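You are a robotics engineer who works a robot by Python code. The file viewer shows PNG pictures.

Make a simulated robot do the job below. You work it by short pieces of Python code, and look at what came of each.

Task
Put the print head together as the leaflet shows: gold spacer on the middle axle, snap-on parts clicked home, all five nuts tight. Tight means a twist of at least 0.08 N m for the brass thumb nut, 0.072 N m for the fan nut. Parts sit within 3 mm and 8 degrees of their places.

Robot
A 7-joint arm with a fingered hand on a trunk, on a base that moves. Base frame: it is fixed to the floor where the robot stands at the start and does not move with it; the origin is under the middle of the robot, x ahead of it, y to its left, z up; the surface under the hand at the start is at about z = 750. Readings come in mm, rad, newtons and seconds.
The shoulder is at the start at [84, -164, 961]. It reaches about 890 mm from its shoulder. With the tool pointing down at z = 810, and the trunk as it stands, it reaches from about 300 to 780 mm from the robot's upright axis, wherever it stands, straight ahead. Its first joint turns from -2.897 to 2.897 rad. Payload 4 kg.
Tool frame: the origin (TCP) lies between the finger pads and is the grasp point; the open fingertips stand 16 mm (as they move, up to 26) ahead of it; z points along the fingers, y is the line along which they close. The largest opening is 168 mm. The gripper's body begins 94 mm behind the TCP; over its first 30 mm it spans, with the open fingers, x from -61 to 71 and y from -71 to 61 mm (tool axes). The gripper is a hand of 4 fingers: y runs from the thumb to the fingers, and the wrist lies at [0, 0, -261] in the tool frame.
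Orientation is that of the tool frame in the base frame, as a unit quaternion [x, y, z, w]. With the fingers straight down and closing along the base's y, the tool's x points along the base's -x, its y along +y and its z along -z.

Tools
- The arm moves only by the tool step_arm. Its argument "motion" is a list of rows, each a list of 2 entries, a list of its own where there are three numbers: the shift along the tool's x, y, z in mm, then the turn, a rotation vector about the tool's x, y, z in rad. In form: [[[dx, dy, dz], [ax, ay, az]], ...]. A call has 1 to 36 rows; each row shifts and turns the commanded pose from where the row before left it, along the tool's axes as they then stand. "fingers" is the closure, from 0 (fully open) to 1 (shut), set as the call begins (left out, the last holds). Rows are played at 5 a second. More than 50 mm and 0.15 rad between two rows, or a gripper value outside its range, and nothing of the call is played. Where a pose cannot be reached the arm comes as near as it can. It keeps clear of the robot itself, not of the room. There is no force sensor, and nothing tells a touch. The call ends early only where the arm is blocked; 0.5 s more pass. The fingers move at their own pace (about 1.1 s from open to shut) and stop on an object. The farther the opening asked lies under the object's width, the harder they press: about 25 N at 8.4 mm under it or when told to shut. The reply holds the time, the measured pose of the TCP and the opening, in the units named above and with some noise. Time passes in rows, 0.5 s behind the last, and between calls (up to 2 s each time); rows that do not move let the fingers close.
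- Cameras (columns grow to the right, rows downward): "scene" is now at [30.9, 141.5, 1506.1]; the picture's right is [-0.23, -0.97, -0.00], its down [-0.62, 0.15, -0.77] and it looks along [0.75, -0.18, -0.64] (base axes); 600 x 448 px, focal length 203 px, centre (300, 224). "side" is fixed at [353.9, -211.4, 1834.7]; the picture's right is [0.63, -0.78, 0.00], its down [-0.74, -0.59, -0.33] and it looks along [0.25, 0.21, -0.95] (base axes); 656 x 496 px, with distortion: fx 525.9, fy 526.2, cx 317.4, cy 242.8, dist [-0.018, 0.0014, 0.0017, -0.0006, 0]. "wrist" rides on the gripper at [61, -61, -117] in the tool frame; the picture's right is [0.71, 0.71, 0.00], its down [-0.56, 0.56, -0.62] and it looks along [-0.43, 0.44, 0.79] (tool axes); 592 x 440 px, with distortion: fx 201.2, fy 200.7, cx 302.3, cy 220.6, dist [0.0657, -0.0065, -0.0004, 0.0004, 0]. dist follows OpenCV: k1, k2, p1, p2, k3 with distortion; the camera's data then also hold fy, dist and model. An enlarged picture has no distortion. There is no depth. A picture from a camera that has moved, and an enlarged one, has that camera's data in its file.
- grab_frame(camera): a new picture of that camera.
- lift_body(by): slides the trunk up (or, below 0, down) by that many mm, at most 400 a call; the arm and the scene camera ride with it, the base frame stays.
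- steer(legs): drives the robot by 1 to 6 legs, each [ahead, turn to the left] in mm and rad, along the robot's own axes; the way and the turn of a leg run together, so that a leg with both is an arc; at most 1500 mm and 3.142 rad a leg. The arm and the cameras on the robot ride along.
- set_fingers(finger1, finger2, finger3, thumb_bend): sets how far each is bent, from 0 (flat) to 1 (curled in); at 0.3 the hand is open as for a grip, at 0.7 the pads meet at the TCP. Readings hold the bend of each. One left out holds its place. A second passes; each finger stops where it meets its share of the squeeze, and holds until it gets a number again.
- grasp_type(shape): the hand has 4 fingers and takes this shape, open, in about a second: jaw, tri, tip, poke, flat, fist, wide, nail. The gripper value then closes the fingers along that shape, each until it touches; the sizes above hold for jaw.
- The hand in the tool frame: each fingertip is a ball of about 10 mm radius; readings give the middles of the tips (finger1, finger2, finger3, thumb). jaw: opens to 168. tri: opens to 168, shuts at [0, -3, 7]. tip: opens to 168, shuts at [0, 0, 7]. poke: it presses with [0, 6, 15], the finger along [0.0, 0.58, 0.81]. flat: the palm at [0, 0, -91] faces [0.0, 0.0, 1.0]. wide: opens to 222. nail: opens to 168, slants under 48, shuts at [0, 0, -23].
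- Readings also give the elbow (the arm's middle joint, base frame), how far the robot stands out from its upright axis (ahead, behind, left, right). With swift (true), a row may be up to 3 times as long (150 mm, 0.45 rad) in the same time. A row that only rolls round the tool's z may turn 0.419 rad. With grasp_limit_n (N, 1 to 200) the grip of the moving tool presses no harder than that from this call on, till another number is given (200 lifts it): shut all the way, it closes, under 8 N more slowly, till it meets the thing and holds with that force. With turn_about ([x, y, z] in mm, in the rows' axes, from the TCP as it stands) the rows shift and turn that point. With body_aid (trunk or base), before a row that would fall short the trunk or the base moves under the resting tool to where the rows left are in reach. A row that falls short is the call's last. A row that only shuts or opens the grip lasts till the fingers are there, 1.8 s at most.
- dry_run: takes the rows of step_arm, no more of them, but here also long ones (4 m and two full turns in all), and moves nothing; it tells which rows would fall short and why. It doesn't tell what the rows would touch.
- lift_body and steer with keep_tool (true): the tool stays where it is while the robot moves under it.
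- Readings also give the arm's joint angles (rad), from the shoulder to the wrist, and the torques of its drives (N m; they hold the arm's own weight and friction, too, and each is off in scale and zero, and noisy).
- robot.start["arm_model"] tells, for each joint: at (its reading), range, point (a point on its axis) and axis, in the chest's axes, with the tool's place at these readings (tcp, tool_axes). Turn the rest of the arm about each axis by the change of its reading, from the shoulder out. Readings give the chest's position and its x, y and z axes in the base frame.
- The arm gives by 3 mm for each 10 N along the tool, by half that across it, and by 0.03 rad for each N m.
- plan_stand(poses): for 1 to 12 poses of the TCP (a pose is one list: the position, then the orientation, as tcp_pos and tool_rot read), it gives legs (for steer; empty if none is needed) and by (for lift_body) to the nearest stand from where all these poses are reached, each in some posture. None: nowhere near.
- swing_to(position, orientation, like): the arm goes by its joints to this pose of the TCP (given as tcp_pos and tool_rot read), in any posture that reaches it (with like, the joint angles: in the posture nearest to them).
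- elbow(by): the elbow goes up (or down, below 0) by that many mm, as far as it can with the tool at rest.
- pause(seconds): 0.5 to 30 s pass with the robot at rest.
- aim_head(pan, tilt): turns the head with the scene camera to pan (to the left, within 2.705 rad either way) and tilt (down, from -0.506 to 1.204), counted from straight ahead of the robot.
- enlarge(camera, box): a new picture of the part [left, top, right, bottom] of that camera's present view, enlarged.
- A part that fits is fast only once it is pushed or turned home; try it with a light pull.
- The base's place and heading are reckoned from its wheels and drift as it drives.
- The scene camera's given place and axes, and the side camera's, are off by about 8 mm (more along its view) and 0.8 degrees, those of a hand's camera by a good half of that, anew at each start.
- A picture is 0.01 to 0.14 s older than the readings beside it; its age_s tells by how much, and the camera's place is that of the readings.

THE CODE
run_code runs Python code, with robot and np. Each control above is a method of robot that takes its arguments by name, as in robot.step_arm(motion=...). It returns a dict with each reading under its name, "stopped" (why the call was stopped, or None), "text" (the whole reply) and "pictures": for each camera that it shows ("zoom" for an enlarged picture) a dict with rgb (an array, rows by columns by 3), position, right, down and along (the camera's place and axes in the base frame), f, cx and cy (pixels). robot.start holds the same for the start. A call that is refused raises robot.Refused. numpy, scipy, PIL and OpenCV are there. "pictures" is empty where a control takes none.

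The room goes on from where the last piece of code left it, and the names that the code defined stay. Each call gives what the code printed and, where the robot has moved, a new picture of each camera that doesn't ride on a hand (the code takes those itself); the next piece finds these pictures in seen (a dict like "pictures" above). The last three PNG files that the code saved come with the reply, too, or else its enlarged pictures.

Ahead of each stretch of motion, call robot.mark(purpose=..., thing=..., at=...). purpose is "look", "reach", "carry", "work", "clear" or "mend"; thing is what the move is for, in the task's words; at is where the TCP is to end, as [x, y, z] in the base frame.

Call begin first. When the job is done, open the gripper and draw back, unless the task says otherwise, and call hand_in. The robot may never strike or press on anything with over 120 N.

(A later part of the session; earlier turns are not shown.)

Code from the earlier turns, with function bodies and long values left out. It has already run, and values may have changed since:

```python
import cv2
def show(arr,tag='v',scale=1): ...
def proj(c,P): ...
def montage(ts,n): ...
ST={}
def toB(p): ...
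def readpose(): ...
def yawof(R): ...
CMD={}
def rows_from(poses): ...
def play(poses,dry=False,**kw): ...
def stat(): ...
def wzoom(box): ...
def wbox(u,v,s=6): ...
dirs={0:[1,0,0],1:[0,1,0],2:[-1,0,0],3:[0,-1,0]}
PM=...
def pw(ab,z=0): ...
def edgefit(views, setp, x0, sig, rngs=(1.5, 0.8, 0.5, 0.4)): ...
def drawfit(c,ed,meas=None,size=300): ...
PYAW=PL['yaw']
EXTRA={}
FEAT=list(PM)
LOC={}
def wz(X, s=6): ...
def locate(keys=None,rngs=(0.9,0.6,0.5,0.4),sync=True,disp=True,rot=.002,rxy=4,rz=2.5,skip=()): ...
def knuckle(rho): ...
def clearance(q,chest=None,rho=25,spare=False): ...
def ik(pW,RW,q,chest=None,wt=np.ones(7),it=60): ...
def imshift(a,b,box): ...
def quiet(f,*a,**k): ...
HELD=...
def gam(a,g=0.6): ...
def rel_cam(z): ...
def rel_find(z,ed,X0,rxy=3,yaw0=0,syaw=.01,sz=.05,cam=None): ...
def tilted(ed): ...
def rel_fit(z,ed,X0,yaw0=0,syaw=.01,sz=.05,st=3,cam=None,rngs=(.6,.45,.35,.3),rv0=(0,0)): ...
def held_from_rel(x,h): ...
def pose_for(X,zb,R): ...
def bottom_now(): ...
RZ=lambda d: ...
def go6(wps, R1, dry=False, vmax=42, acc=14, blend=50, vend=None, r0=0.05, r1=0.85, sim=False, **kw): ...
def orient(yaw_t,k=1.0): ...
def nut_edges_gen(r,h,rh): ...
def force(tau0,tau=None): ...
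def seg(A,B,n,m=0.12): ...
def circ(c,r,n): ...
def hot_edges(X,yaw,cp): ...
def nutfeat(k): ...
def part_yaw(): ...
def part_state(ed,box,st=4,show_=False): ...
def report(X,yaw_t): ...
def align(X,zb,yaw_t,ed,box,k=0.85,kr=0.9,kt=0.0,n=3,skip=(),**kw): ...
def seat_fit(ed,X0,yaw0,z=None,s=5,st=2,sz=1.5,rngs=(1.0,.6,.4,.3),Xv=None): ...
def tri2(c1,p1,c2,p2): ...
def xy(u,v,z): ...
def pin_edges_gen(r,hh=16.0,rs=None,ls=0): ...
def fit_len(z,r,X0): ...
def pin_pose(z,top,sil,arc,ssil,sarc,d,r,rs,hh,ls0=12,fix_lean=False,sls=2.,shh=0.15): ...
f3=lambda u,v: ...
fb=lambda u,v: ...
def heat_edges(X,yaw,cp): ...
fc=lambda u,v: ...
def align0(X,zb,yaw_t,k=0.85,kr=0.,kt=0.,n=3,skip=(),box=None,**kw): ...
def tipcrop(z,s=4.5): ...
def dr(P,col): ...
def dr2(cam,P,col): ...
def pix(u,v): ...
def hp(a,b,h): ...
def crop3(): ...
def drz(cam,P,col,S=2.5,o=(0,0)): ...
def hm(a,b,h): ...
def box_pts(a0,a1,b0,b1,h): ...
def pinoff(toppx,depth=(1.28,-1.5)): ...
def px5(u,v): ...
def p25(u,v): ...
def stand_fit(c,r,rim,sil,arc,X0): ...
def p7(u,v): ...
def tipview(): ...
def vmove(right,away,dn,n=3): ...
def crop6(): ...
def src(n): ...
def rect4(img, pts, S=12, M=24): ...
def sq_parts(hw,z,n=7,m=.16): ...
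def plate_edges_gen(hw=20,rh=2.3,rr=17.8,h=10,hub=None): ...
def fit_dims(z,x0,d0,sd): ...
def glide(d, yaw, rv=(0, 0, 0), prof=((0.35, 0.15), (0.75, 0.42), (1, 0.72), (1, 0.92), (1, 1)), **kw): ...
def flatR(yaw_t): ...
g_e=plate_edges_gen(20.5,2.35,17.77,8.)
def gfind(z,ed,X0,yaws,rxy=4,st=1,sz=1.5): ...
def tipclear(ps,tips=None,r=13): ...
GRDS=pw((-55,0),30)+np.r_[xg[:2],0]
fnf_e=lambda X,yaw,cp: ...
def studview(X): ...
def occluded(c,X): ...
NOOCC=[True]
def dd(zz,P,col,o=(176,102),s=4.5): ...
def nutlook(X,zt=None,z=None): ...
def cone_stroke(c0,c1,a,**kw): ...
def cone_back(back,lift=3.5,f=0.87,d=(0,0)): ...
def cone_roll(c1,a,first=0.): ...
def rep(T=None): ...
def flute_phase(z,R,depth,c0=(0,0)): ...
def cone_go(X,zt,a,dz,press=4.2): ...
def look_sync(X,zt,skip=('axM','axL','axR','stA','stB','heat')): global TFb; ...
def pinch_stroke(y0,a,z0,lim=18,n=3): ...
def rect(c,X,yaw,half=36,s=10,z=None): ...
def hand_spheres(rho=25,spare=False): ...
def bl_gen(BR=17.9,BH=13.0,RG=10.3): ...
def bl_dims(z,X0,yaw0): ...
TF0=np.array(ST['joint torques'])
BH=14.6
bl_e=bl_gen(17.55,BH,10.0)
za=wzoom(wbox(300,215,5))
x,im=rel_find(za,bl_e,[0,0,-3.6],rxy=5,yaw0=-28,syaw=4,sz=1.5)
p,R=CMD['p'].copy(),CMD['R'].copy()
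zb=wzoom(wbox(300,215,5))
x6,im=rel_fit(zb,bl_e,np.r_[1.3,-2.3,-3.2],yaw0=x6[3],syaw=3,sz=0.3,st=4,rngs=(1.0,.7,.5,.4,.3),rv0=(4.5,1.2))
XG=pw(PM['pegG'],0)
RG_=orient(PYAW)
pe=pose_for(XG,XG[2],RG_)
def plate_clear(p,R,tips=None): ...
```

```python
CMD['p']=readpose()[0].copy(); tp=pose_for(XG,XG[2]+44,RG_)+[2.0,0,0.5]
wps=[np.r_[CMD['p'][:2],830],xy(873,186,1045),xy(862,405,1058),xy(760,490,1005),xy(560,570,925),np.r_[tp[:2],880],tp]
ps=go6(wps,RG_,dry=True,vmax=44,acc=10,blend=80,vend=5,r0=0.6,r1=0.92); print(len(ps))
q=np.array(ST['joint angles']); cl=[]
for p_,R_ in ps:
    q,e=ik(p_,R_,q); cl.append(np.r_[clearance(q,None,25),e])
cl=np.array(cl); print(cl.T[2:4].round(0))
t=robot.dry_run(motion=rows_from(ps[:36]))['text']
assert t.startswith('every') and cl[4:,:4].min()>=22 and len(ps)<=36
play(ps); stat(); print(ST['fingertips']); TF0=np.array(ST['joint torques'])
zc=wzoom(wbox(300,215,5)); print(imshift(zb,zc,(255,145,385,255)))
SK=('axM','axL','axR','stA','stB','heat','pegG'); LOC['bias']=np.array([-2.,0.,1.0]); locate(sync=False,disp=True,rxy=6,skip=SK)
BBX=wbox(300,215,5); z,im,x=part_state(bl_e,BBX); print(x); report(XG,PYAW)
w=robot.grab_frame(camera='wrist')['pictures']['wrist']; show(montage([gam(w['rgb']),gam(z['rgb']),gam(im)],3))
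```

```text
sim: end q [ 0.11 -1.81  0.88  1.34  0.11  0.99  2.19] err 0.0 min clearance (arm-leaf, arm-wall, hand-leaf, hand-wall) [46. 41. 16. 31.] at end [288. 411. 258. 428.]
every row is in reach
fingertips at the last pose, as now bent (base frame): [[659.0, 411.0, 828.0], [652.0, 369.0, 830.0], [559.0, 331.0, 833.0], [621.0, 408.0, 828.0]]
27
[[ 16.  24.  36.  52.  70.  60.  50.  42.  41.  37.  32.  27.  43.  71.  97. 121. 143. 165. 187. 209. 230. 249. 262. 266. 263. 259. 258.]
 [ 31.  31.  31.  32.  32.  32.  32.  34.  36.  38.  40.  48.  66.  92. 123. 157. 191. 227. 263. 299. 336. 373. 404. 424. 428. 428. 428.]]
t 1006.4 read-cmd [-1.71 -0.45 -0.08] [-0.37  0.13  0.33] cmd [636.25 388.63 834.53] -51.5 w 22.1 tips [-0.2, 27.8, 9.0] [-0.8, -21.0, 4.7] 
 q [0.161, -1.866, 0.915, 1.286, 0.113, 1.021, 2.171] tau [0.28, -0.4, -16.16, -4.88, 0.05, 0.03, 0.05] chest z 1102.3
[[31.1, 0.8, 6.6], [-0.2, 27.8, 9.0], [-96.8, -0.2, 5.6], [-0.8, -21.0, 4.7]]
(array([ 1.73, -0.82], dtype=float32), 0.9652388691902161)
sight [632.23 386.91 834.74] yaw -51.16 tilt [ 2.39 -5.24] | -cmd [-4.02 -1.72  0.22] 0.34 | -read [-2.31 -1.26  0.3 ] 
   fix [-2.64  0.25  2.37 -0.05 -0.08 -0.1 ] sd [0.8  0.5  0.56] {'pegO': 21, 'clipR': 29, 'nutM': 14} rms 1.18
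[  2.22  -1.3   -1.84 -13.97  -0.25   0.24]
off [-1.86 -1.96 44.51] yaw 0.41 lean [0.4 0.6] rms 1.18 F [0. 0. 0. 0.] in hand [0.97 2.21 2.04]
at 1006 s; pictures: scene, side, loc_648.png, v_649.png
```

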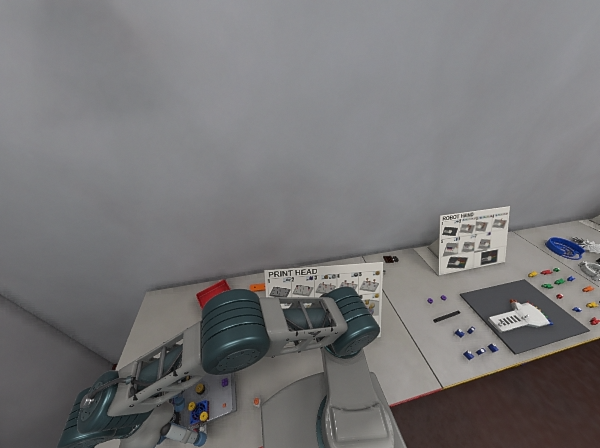

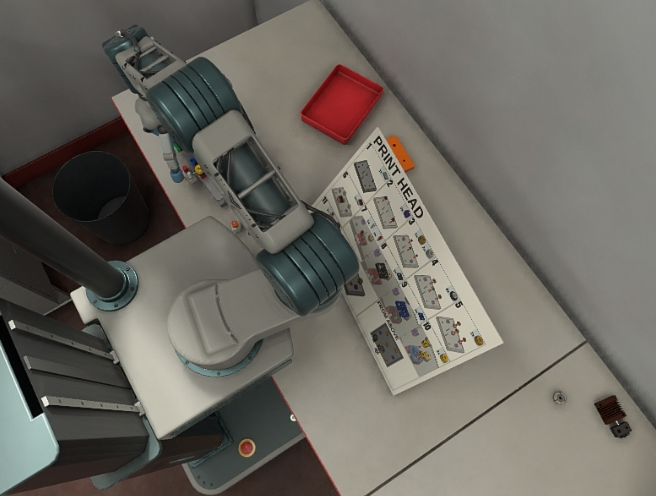

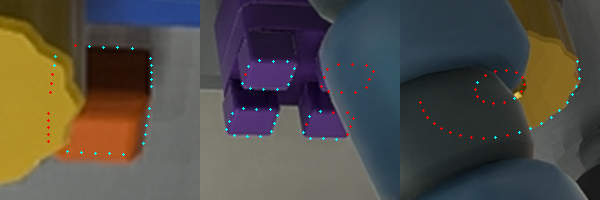

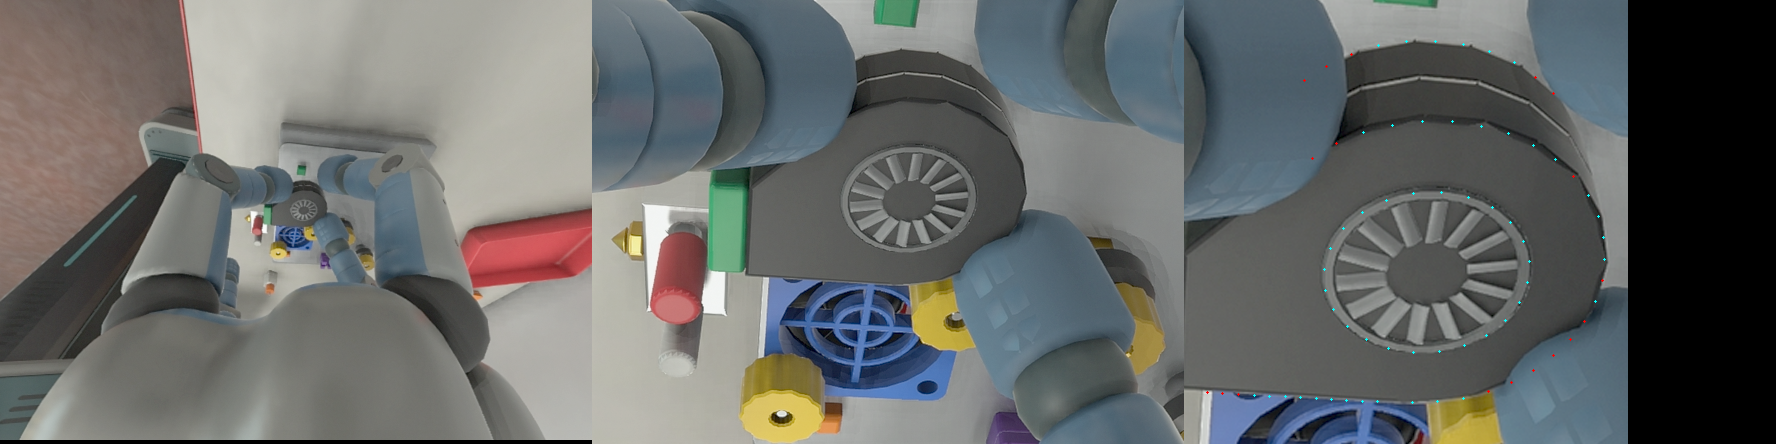

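```python
print(list(EXTRA),FEAT)
XNB=pw(PM['stB'],39.85); XNA=pw(PM['stA'],39.85); fn2=nut_edges_gen(8.75,10.0,2.3)
EXTRA['ynB']=(XNB,lambda cp:fn2(XNB,0,cp)); EXTRA['ynA']=(XNA,lambda cp:fn2(XNA,0,cp))
EXTRA['guard']=(GRDS,lambda cp:g_e(GRDS,PYAW,cp))
NOOCC[0]=True; LOC['bias']=np.array([-2.6,0.25,1.5])
locate(keys=['pegG','ynB','guard','clipR'],sync=False,disp=True,rxy=3,rz=2.5); report(XG,PYAW)
zz=wz(pw((-55,80),0),4); im=cv2.resize(gam(zz['rgb']),None,fx=2,fy=2,interpolation=cv2.INTER_CUBIC).copy()
for P_,col in ((np.array([pw((a_,84.5),0) for a_ in np.arange(-70,0,4.)]),(255,0,0)),(np.array([pw((-75.5,b_),0) for b_ in np.arange(30,80,4.)]),(255,0,0)),(np.array([pw((a_,95),-3) for a_ in np.arange(-70,0,4.)]),(0,255,0))):
    for u,v in proj(zz,P_): cv2.circle(im,(int((u+.5)*2),int((v+.5)*2)),2,col,-1)
show(im,'edge')
```

```text
['clipR', 'clipL', 'nutM', 'nutL', 'nutR', 'heat'] ['axM', 'axL', 'axR', 'stA', 'stB', 'pegG', 'pegO']
sight [632.58 386.1  833.39] yaw -51.23 tilt [ 2.36 -5.53] | -cmd [-3.67 -2.53 -1.13] 0.27 | -read [-1.97 -2.07 -1.05] 
   fix [-2.1   0.01  0.53 -0.34 -0.06 -0.18] sd [0.43 0.19 0.42] {'pegG': 30, 'ynB': 46, 'guard': 57, 'clipR': 29} rms 1.42
off [-1.52 -2.86 43.16] yaw 0.33 lean [0.4 0.8] rms 1.42 F [0. 0. 0. 0.] in hand [0.97 2.21 2.04]
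at 1006 s; pictures: loc_650.png, edge_651.png
```

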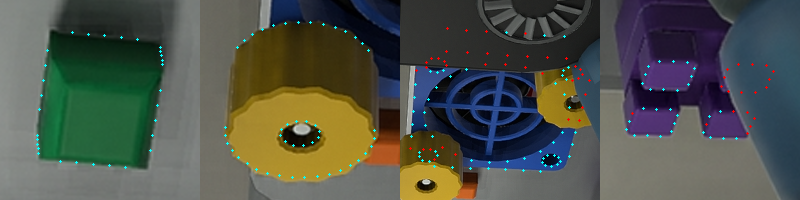

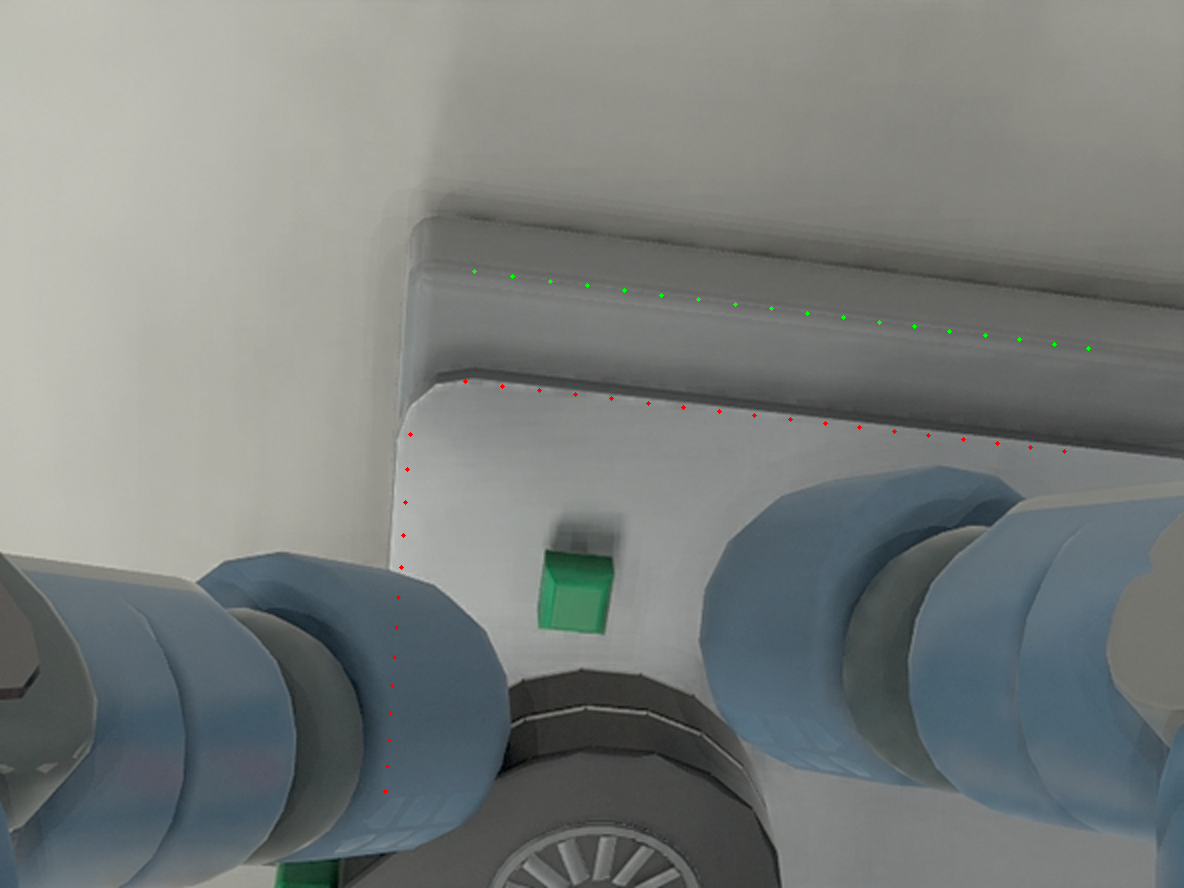

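```python
del EXTRA['guard']
locate(keys=['pegG','ynB','clipR'],sync=False,disp=True,rxy=2,rz=1.5); report(XG,PYAW)
def edgeL(b):
    P,T=seg(pw((-68,b),-0.1),pw((-40,b),-0.1),16,m=0); return P,T,np.ones(len(P),bool)
zz=wz(pw((-55,84),0),6); st_={}
def setp(x): st_['x']=x
xe,s_,meas=edgefit([((lambda x:zz),lambda cp:edgeL(st_['x'][0]),False)],setp,np.array([84.8]),np.array([1.]),rngs=(.4,.3,.25)); print(xe,meas[0][2].sum()); BL=float(xe[0])
EXTRA['edgeL']=(pw((-54,BL),0),lambda cp:edgeL(BL))
SKG=tuple(k for k in FEAT+list(EXTRA) if k not in ('pegG','ynB','clipR','edgeL','ynA'))
z,im=align(XG,XG[2]+24,PYAW,bl_e,BBX,k=0.95,kr=0.8,kt=0.8,n=4,skip=SKG); show(LOC['im'],'loc')
w=robot.grab_frame(camera='wrist')['pictures']['wrist']; z3=wzoom(wbox(300,210,3)); show(montage([gam(z3['rgb']),gam(im)],2))
```

```text
sight [632.3  385.97 833.08] yaw -51.25 tilt [ 2.6  -5.57] | -cmd [-3.95 -2.65 -1.45] 0.25 | -read [-2.24 -2.2  -1.37] 
   fix [-2.84 -0.05  0.18 -0.37 -0.3  -0.19] sd [0.49 0.23 0.44] {'pegG': 30, 'ynB': 46, 'clipR': 28} rms 0.88
off [-1.73 -3.   42.86] yaw 0.32 lean [0.1 0.9] rms 0.88 F [0. 0. 0. 0.] in hand [0.97 2.21 2.04]
[84.79] 16
off [ 0.81  2.02 24.05] yaw -0.28 lean [-0.1  0.4] rms 1.07 F [-0.09 -0.3   0.52  0.01] in hand [0.93 2.28 2.1 ]
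at 1008 s; pictures: scene, side, loc_653.png, loc_654.png, v_655.png
```

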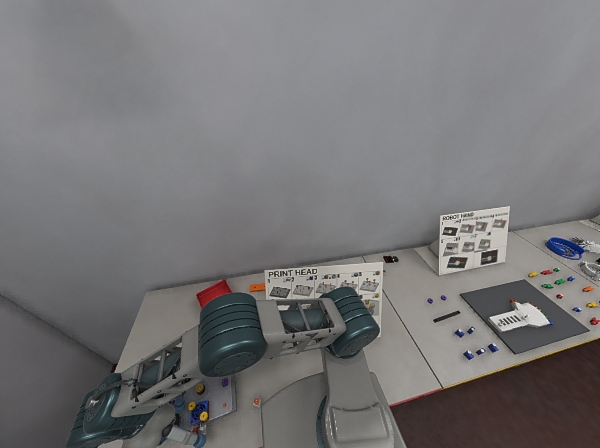

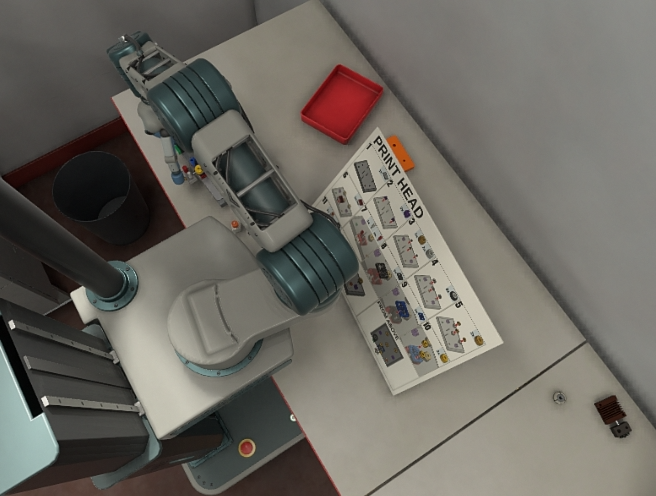

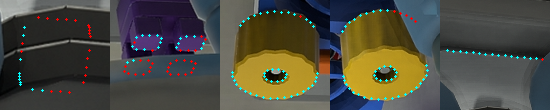

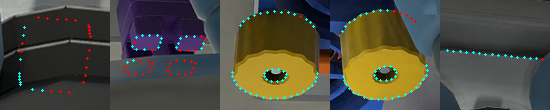

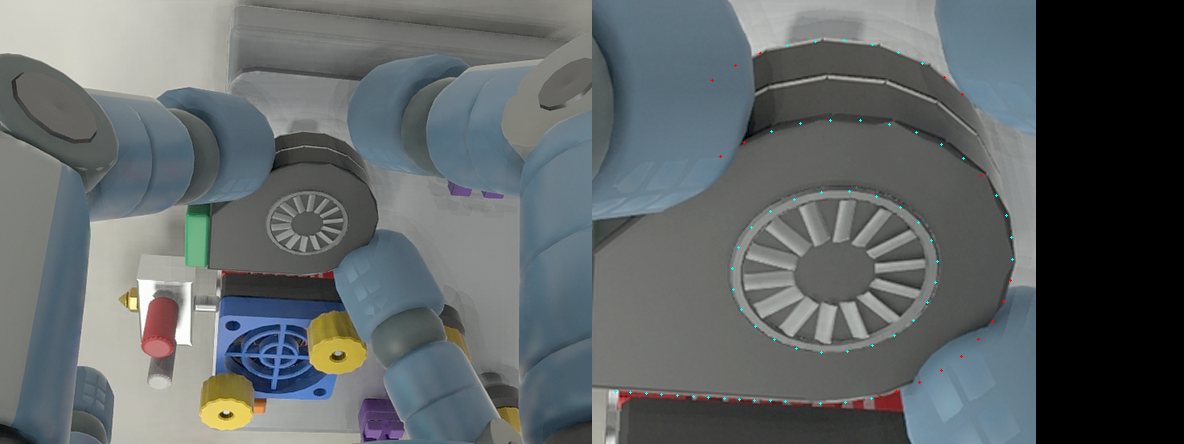

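```python
SKG=tuple(k for k in FEAT+list(EXTRA) if k not in ('ynB','edgeL','ynA'))
locate(sync=False,disp=False,rxy=2,rz=1.5,skip=SKG); report(XG,PYAW)
z,im=align(XG,XG[2]+7,PYAW,bl_e,BBX,k=0.8,kr=0.6,kt=0.5,n=4,skip=SKG); print(LOC['x'],LOC['p']-readpose()[0])
plate_clear(LOC['p'],LOC['R'])
z3=wzoom(wbox(300,210,3)); show(montage([gam(z3['rgb']),gam(im)],2))
```

```text
sight [634.78 390.91 814.7 ] yaw -51.9 tilt [ 2.29 -4.21] | -cmd [0.86 2.27 0.46] -0.1 | -read [-2.76 -1.49 -2.95] 
   fix [-1.46 -2.28 -1.22  0.02  0.12 -0.27] sd [0.79 0.26 0.32] {'ynB': 45, 'ynA': 41, 'edgeL': 14} rms 1.06
off [ 0.74  2.11 24.38] yaw -0.29 lean [ 0.2 -0. ] rms 1.06 F [-0.09 -0.3   0.52  0.01] in hand [0.93 2.28 2.1 ]
off [-1.36 -0.73  6.44] yaw 0.35 lean [-0.2 -0.7] rms 1.13 F [-0.26 -0.21  0.26 -0.02] in hand [0.86 2.31 2.2 ]
[-1.18 -2.1  -1.44  0.    0.   -0.01] [-1.63 -1.45 -1.19]
finger 1 tip [-37.5  88.3  15.5] bottom 5.5 nearest clipL 17.2
finger 2 tip [-33.7  42.4  16.2] bottom 6.2 nearest nutA 3.5
finger 3 tip [-118.9  -18.    18.5] bottom 8.5 nearest block 6.9
finger 4 tip [-77.3  75.8  15.9] bottom 5.9 nearest stack 43.3
at 1009 s; pictures: scene, side, loc_656.png, loc_657.png, v_658.png
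```

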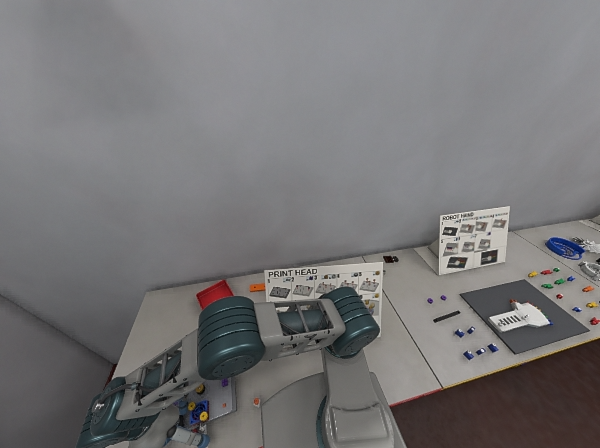

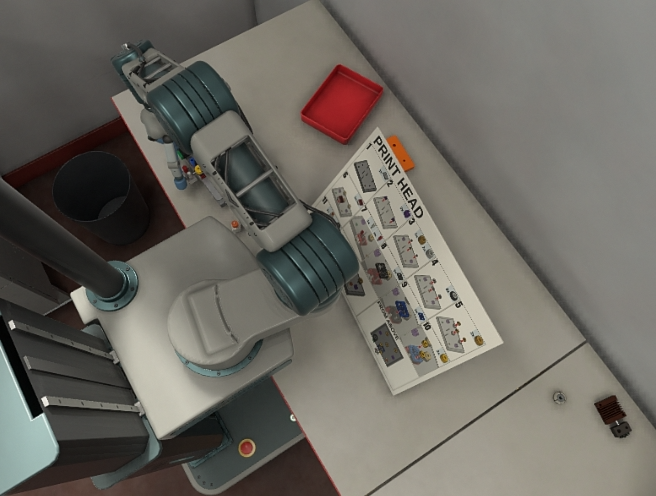

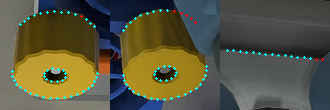

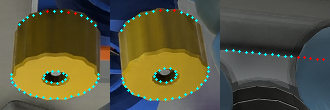

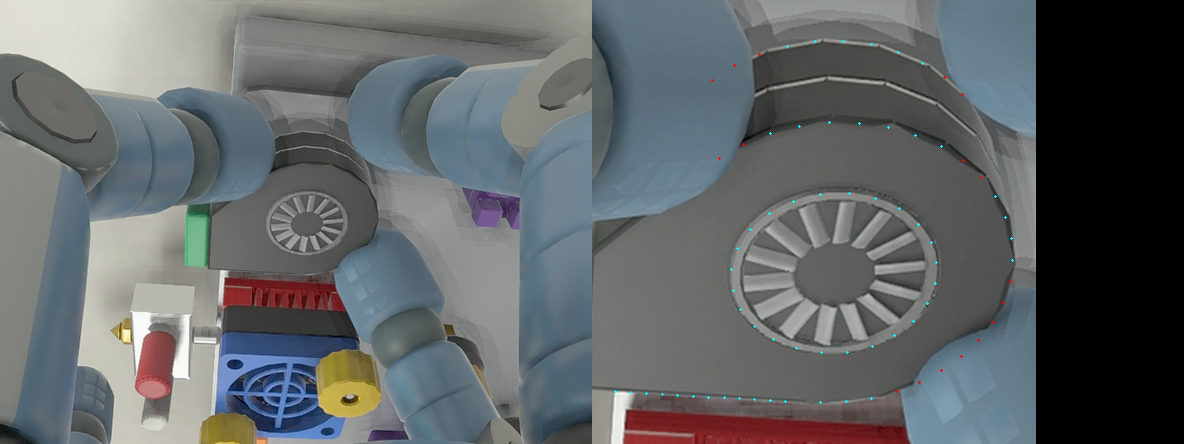

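```python
z,im=align(XG,XG[2]+5.6,PYAW,bl_e,BBX,k=0.85,kr=0.5,kt=0.0,n=2,skip=SKG); e=bottom_now()-XG
if np.hypot(*e[:2])<1.1:
    z,im=align(XG,XG[2]+2.2,PYAW,bl_e,BBX,k=0.6,kr=0.0,kt=0.0,n=3,skip=SKG)
print(ST['fingertips'],readpose()[0]); z3=wzoom(wbox(300,210,3)); show(montage([gam(z3['rgb']),gam(im)],2))
```

```text
off [ 0.36 -0.5   5.88] yaw -0.02 lean [-0.4 -0.5] rms 1.15 F [-0.17 -0.09 -0.05 -0.05] in hand [0.85 2.35 2.3 ]
off [0.25 0.19 2.9 ] yaw 9.71 lean [-3.8 -4.3] rms 1.18 F [ 0.28  1.78  1.14 -0.02] in hand [0.67 2.49 2.46]
[[31.1, 0.8, 6.6], [-0.2, 27.8, 9.0], [-96.8, -0.2, 5.6], [-0.8, -21.0, 4.7]] [635.85 389.42 794.25]
at 1010 s; pictures: scene, side, loc_659.png, loc_660.png, v_661.png
```

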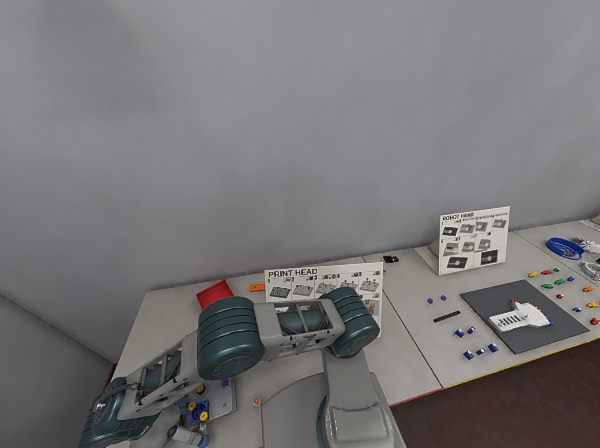

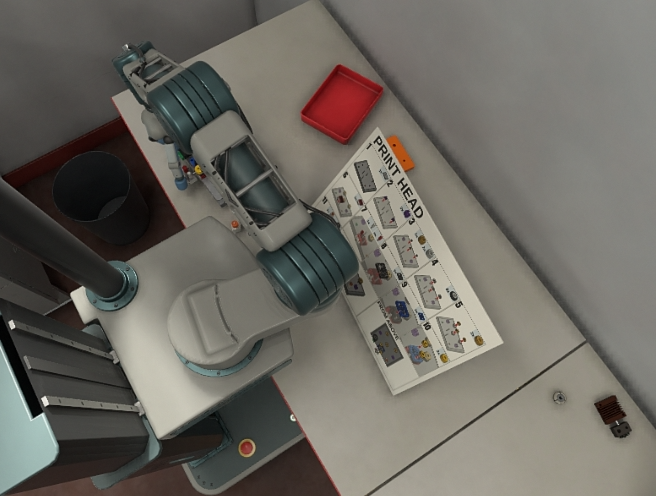

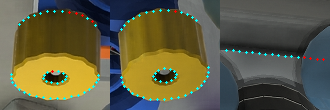

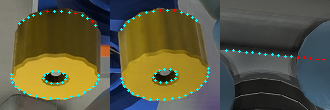

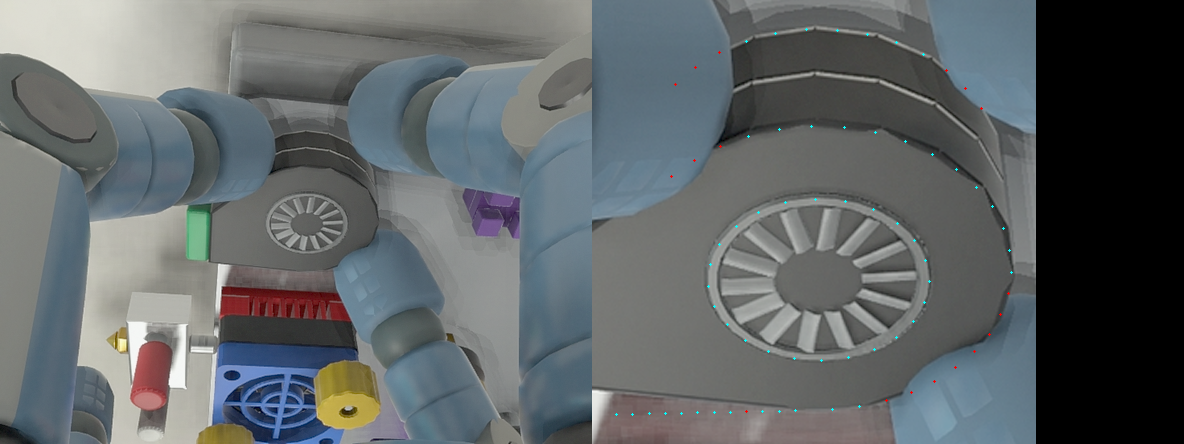

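```python
def held_multi(z,ed,X0,yaws,rvs,sz=0.5):
    best=None; c=rel_cam(z); et=tilted(ed)
    for yw in yaws:
        for rv in rvs:
            st_={}
            def setp(x): st_['x']=x
            e=lambda cp: et(st_['x'][:3],st_['x'][3],cp,st_['x'][4:6])
            x,s,meas=edgefit([((lambda x:c),e,False)],setp,np.r_[X0,yw,rv],np.array([1,1,sz,2,3,3]),rngs=(.8,.6,.4,.3))
            n=meas[0][2].sum(); rms=np.sqrt(np.mean(s.fun[6:]**2)); print(x.round(2),n,round(rms,2))
            sc=n-30*rms
            if best is None or sc>best[0]: best=(sc,x,drawfit(c,e,meas[0],800))
    return best[1],best[2]
x,im=held_multi(z,bl_e,CMD['R']@HELD['top'],[PYAW-1,PYAW+2],[(4,-4),(6,-6),(8,-8)]); held_from_rel(x,BH); report(XG,PYAW); show(gam(im),'fit')
```

```text
[  2.16  -1.93  -2.49 -14.41   3.9   -4.31] 59 0.92
[  2.16  -1.9   -2.46 -14.32   3.92  -4.38] 59 0.97
[  2.14  -2.34  -2.99 -14.92   4.7   -8.39] 38 1.13
[  2.15  -1.96  -2.54 -13.97   3.85  -4.53] 58 0.87
[  2.15  -1.95  -2.53 -13.89   3.86  -4.6 ] 58 0.87
[  2.27  -1.88  -2.23 -15.14   4.86  -3.45] 55 1.0
off [ 0.31 -0.11  2.59] yaw 0.37 lean [-4.2 -4. ] rms 1.18 F [ 0.28  1.78  1.14 -0.02] in hand [0.51 2.64 2.78]
at 1010 s; pictures: fit_662.png
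```

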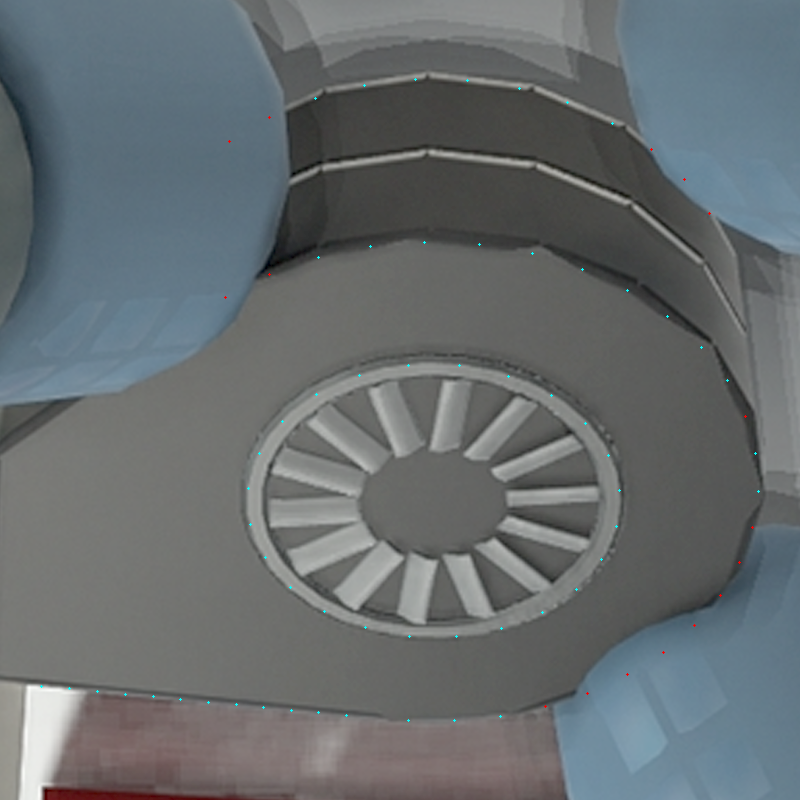

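```python
def step_look(d,n=2,yaws=(PYAW,)):
    p,R=CMD['p'].copy(),CMD['R'].copy(); d=np.array(d,float)
    play([(p+np.r_[d[:2]*min(1,(i+1)/max(1,n-1)),d[2]*(i+1)/n],R) for i in range(n)])
    quiet(locate,sync=False,disp=False,skip=SKG); z=wzoom(BBX); a=CMD['R']@HELD['axis']; rv0=np.degrees(np.cross([0,0,1.],a))[:2]
    x,im=quiet(held_multi,z,bl_e,CMD['R']@HELD['top'],yaws,[tuple(rv0),tuple(rv0*.5),(0,0)]); held_from_rel(x,BH); report(XG,PYAW); print(readpose()[0],LOC['p'],ST['fingertips']); return z,im
z,im=step_look([0.7,1.4,-1.2]); z3=wzoom(wbox(300,210,3)); show(montage([gam(z3['rgb']),cv2.resize(gam(im),(444,444))],2))
```

```text
off [ 0.24 -0.19  1.05] yaw 0.06 lean [-0.5 -0.3] rms 1.15 F [-0.05 -0.22  0.72 -0.01] in hand [0.67 2.62 2.52]
[636.75 390.82 793.65] [634.08 389.01 791.76] [[31.1, 0.8, 6.6], [-0.2, 27.8, 9.0], [-96.8, -0.2, 5.6], [-0.8, -21.0, 4.7]]
at 1011 s; pictures: scene, side, loc_663.png, v_664.png
```

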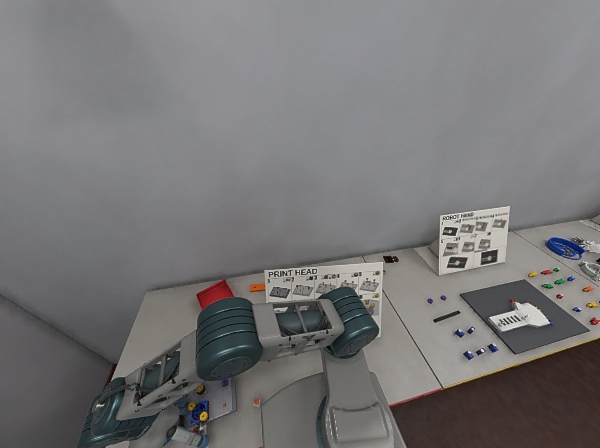

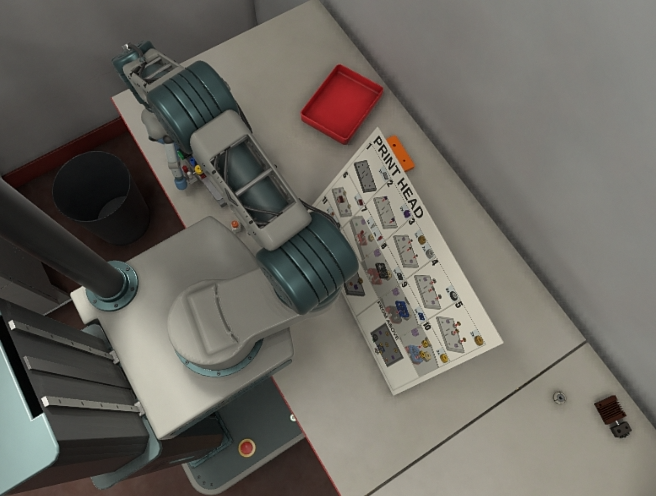

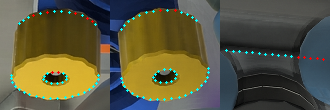

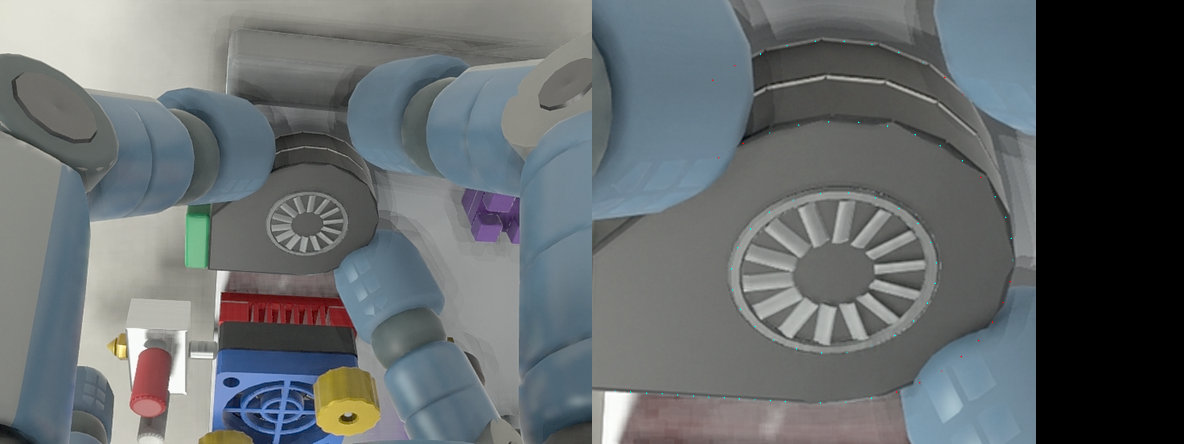

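```python
robot.mark(purpose='work',thing='blower',at=list(toB(LOC['p']-[0,0,3])))
def edge_gap(z=None):
    # the blower's near bottom/top edges against the plate's left edge, both in one picture
    z=z or wzoom(wbox(303,190,6)); return z
gs=[edge_gap()]
for dz in (1.8,1.8,1.8):
    z,im=step_look([0,0,-dz]); gs.append(edge_gap())
    if force(TF0)[2]>9: break
show(np.hstack([cv2.resize(gam(q['rgb'])[20:330,220:380],None,fx=2.5,fy=2.5,interpolation=cv2.INTER_CUBIC) for q in gs]),'press')
```

```text
off [ 0.21 -0.22  0.73] yaw -0.51 lean [-0.8 -1.2] rms 1.16 F [0.18 0.59 2.39 0.  ] in hand [0.62 2.82 2.47]
[636.35 390.52 792.65] [633.92 388.93 791.36] [[31.1, 0.8, 6.6], [-0.2, 27.8, 9.0], [-96.8, -0.2, 5.6], [-0.8, -21.0, 4.7]]
off [1.95 0.89 1.85] yaw 1.41 lean [-3.4 -4.3] rms 1.12 F [ 0.28 -2.36 11.98  0.01] in hand [1.14 2.81 2.59]
[636.35 390.42 794.45] [634.59 388.91 792.56] [[31.1, 0.8, 6.6], [-0.2, 27.8, 9.0], [-96.8, -0.2, 5.6], [-0.7, -22.2, 7.1]]
at 1012 s; pictures: scene, side, loc_665.png, loc_666.png, press_667.png
```

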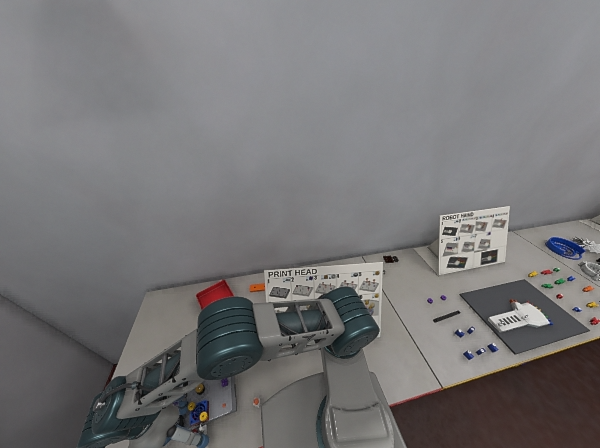

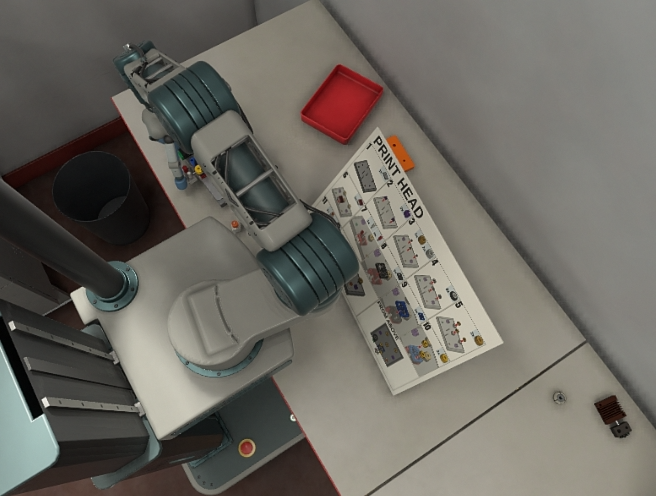

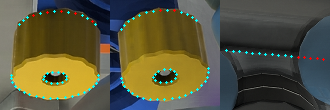

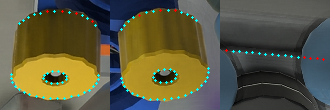

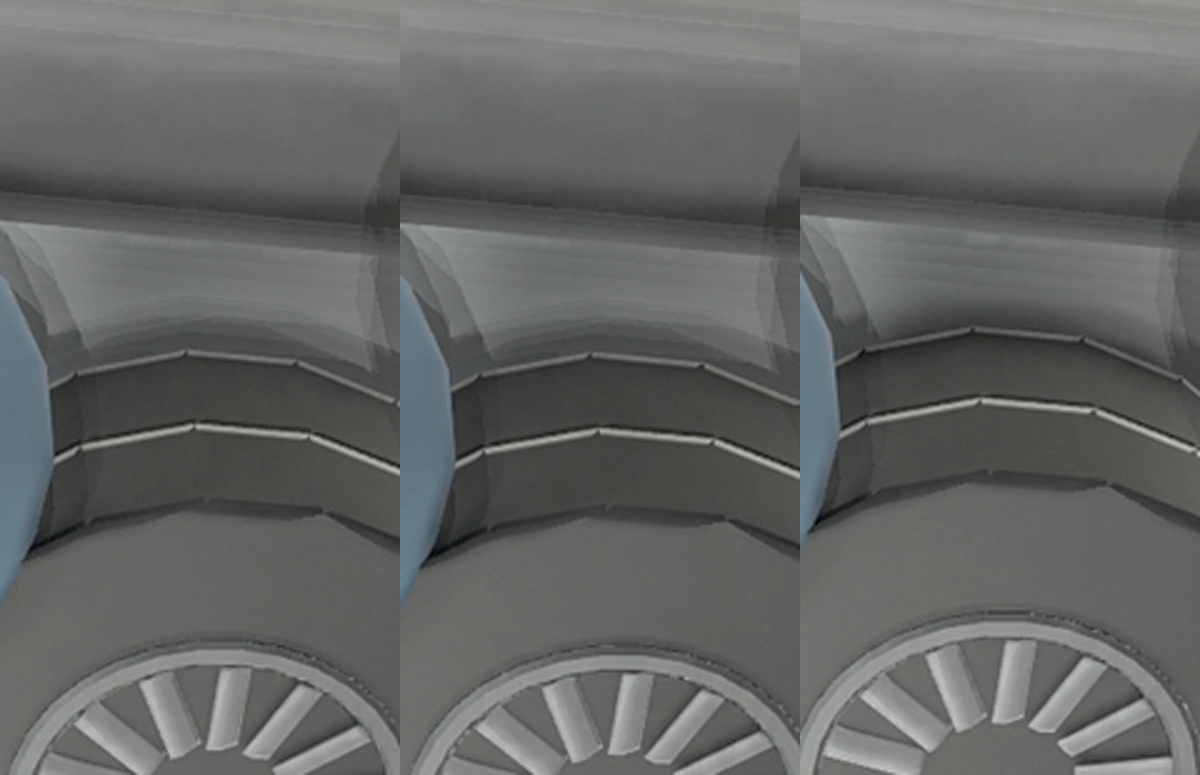

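```python
z=wzoom(BBX); x,im=rel_find(z,bl_e,CMD['R']@HELD['top']+[0,0,-2.],rxy=4,yaw0=PYAW,syaw=2,sz=1.5)
x,im=held_multi(z,bl_e,x[:3],[PYAW],[(0,0),(1,1)],sz=1.0); held_from_rel(x,BH); report(XG,PYAW); show(gam(im),'fit')
def gap(z):
    g=cv2.GaussianBlur(z['rgb'].astype(np.float32).mean(2),(0,0),0.7)
    col=g[:,285:300].mean(1); return col
import matplotlib; 
```

```text
rel [  1.78  -1.35  -3.91 -14.61] along tool [0.56 2.17 3.91] n 57 rms 0.88
[  1.73  -1.37  -3.96 -14.    -0.26  -0.66] 59 0.95
[  1.75  -1.36  -3.94 -14.26  -0.17  -0.39] 59 0.96
off [0.12 0.14 0.17] yaw -0.12 lean [-0.2 -0.1] rms 1.12 F [ 0.28 -2.36 11.98  0.01] in hand [0.56 1.79 4.13]
Traceback (most recent call last):
  File "code496", line 6, in <module>
    import matplotlib;
    ^^^^^^^^^^^^^^^^^
ModuleNotFoundError: No module named 'matplotlib'
at 1012 s; pictures: fit_668.png
```

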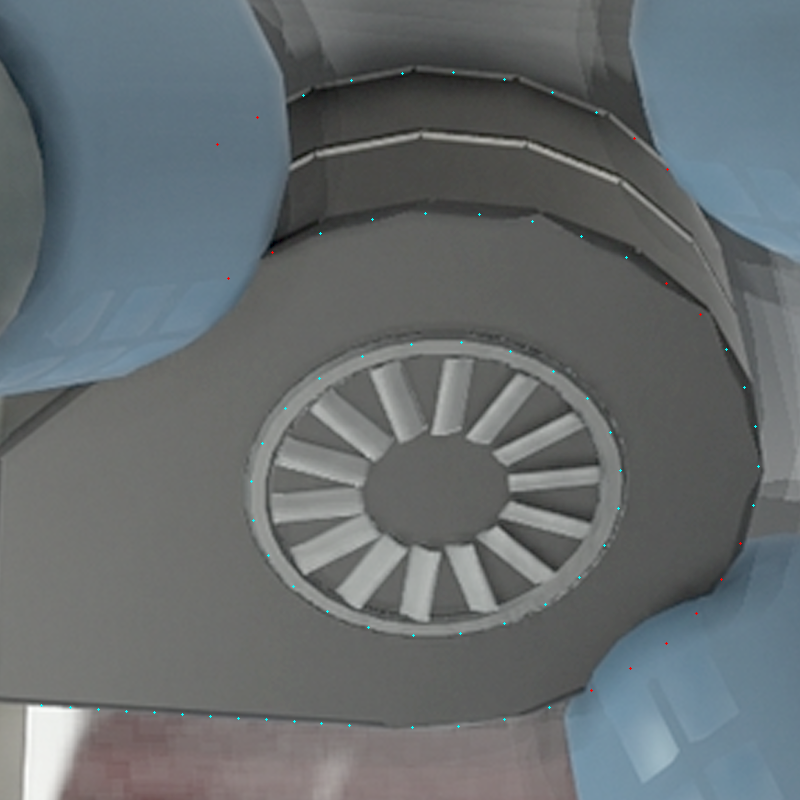

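```python
print(CMD['p'],LOC['p']); gs=[edge_gap()]
p,R=CMD['p'].copy(),CMD['R'].copy()
play([(p+[0,0,2.2],R),(p+[0,0,4.3],R)]); F=force(TF0); print(F.round(2),readpose()[0],ST['fingertips']); gs.append(edge_gap())
up=float(np.clip((F[2]+3.0)*0.35,0.6,2.2)); play([(CMD['p']+[0,0,up],R)]); F=force(TF0); print(up,F.round(2),readpose()[0],ST['fingertips']); gs.append(edge_gap())
show(np.hstack([cv2.resize(gam(q['rgb'])[20:330,220:380],None,fx=2.5,fy=2.5,interpolation=cv2.INTER_CUBIC) for q in gs]),'pull')
```

```text
[634.75 389.97 787.91] [634.59 388.91 792.56]
[ 2.13 -3.12  2.12 -0.04] [638.05 388.52 794.05] [[31.1, 0.8, 6.6], [0.1, 25.6, 8.2], [-96.8, -0.2, 5.6], [-0.2, -25.0, 5.9]]
1.7913581447753666 [ 1.33 -2.05 -0.1  -0.09] [637.35 389.52 794.35] [[31.1, 0.8, 6.6], [0.2, 27.3, 9.1], [-96.8, -0.2, 5.6], [-0.6, -23.2, 8.0]]
at 1014 s; pictures: scene, side, pull_669.png
```

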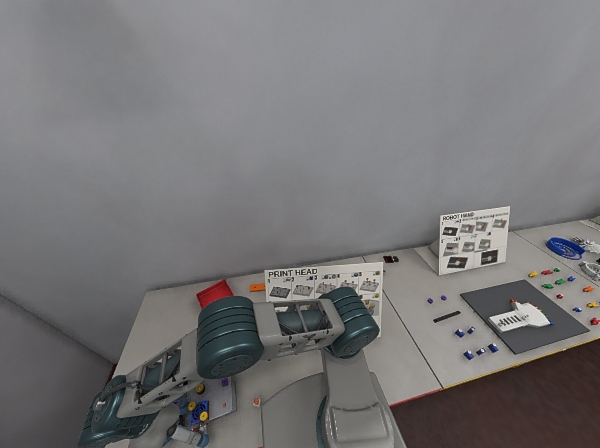

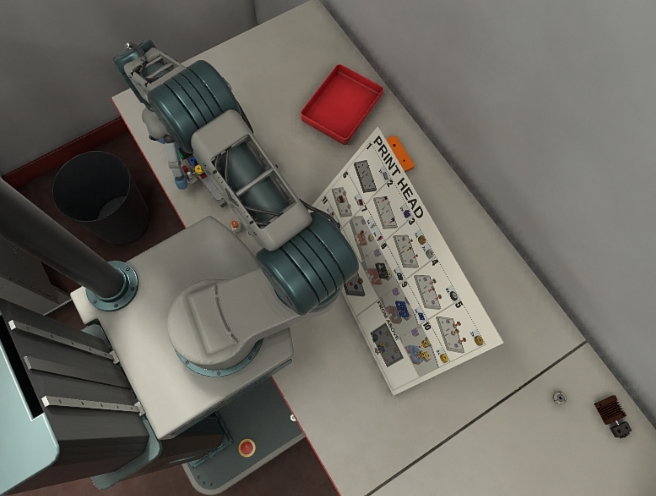

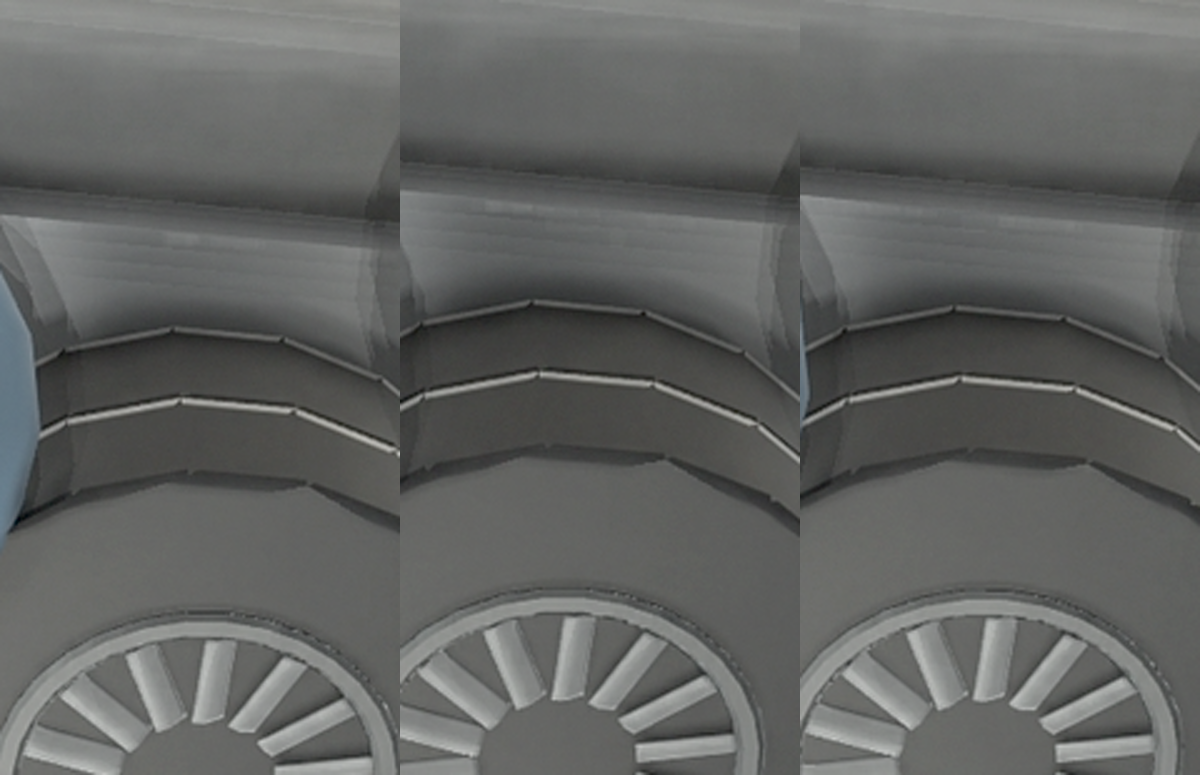

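```python
play([(CMD['p']+[0,0,1.1],R)]); F=force(TF0); print(F.round(2),readpose()[0],ST['fingertips']); gs=[gs[0],gs[-1],edge_gap()]
show(np.hstack([cv2.resize(gam(q['rgb'])[20:330,220:380],None,fx=2.5,fy=2.5,interpolation=cv2.INTER_CUBIC) for q in gs]),'pull')
```

```text
[ 0.46 -1.15  0.15 -0.04] [637.35 390.31 797.25] [[31.1, 0.8, 6.6], [0.2, 27.4, 9.5], [-96.8, -0.2, 5.6], [-0.4, -22.7, 8.3]]
at 1015 s; pictures: scene, side, pull_670.png
```

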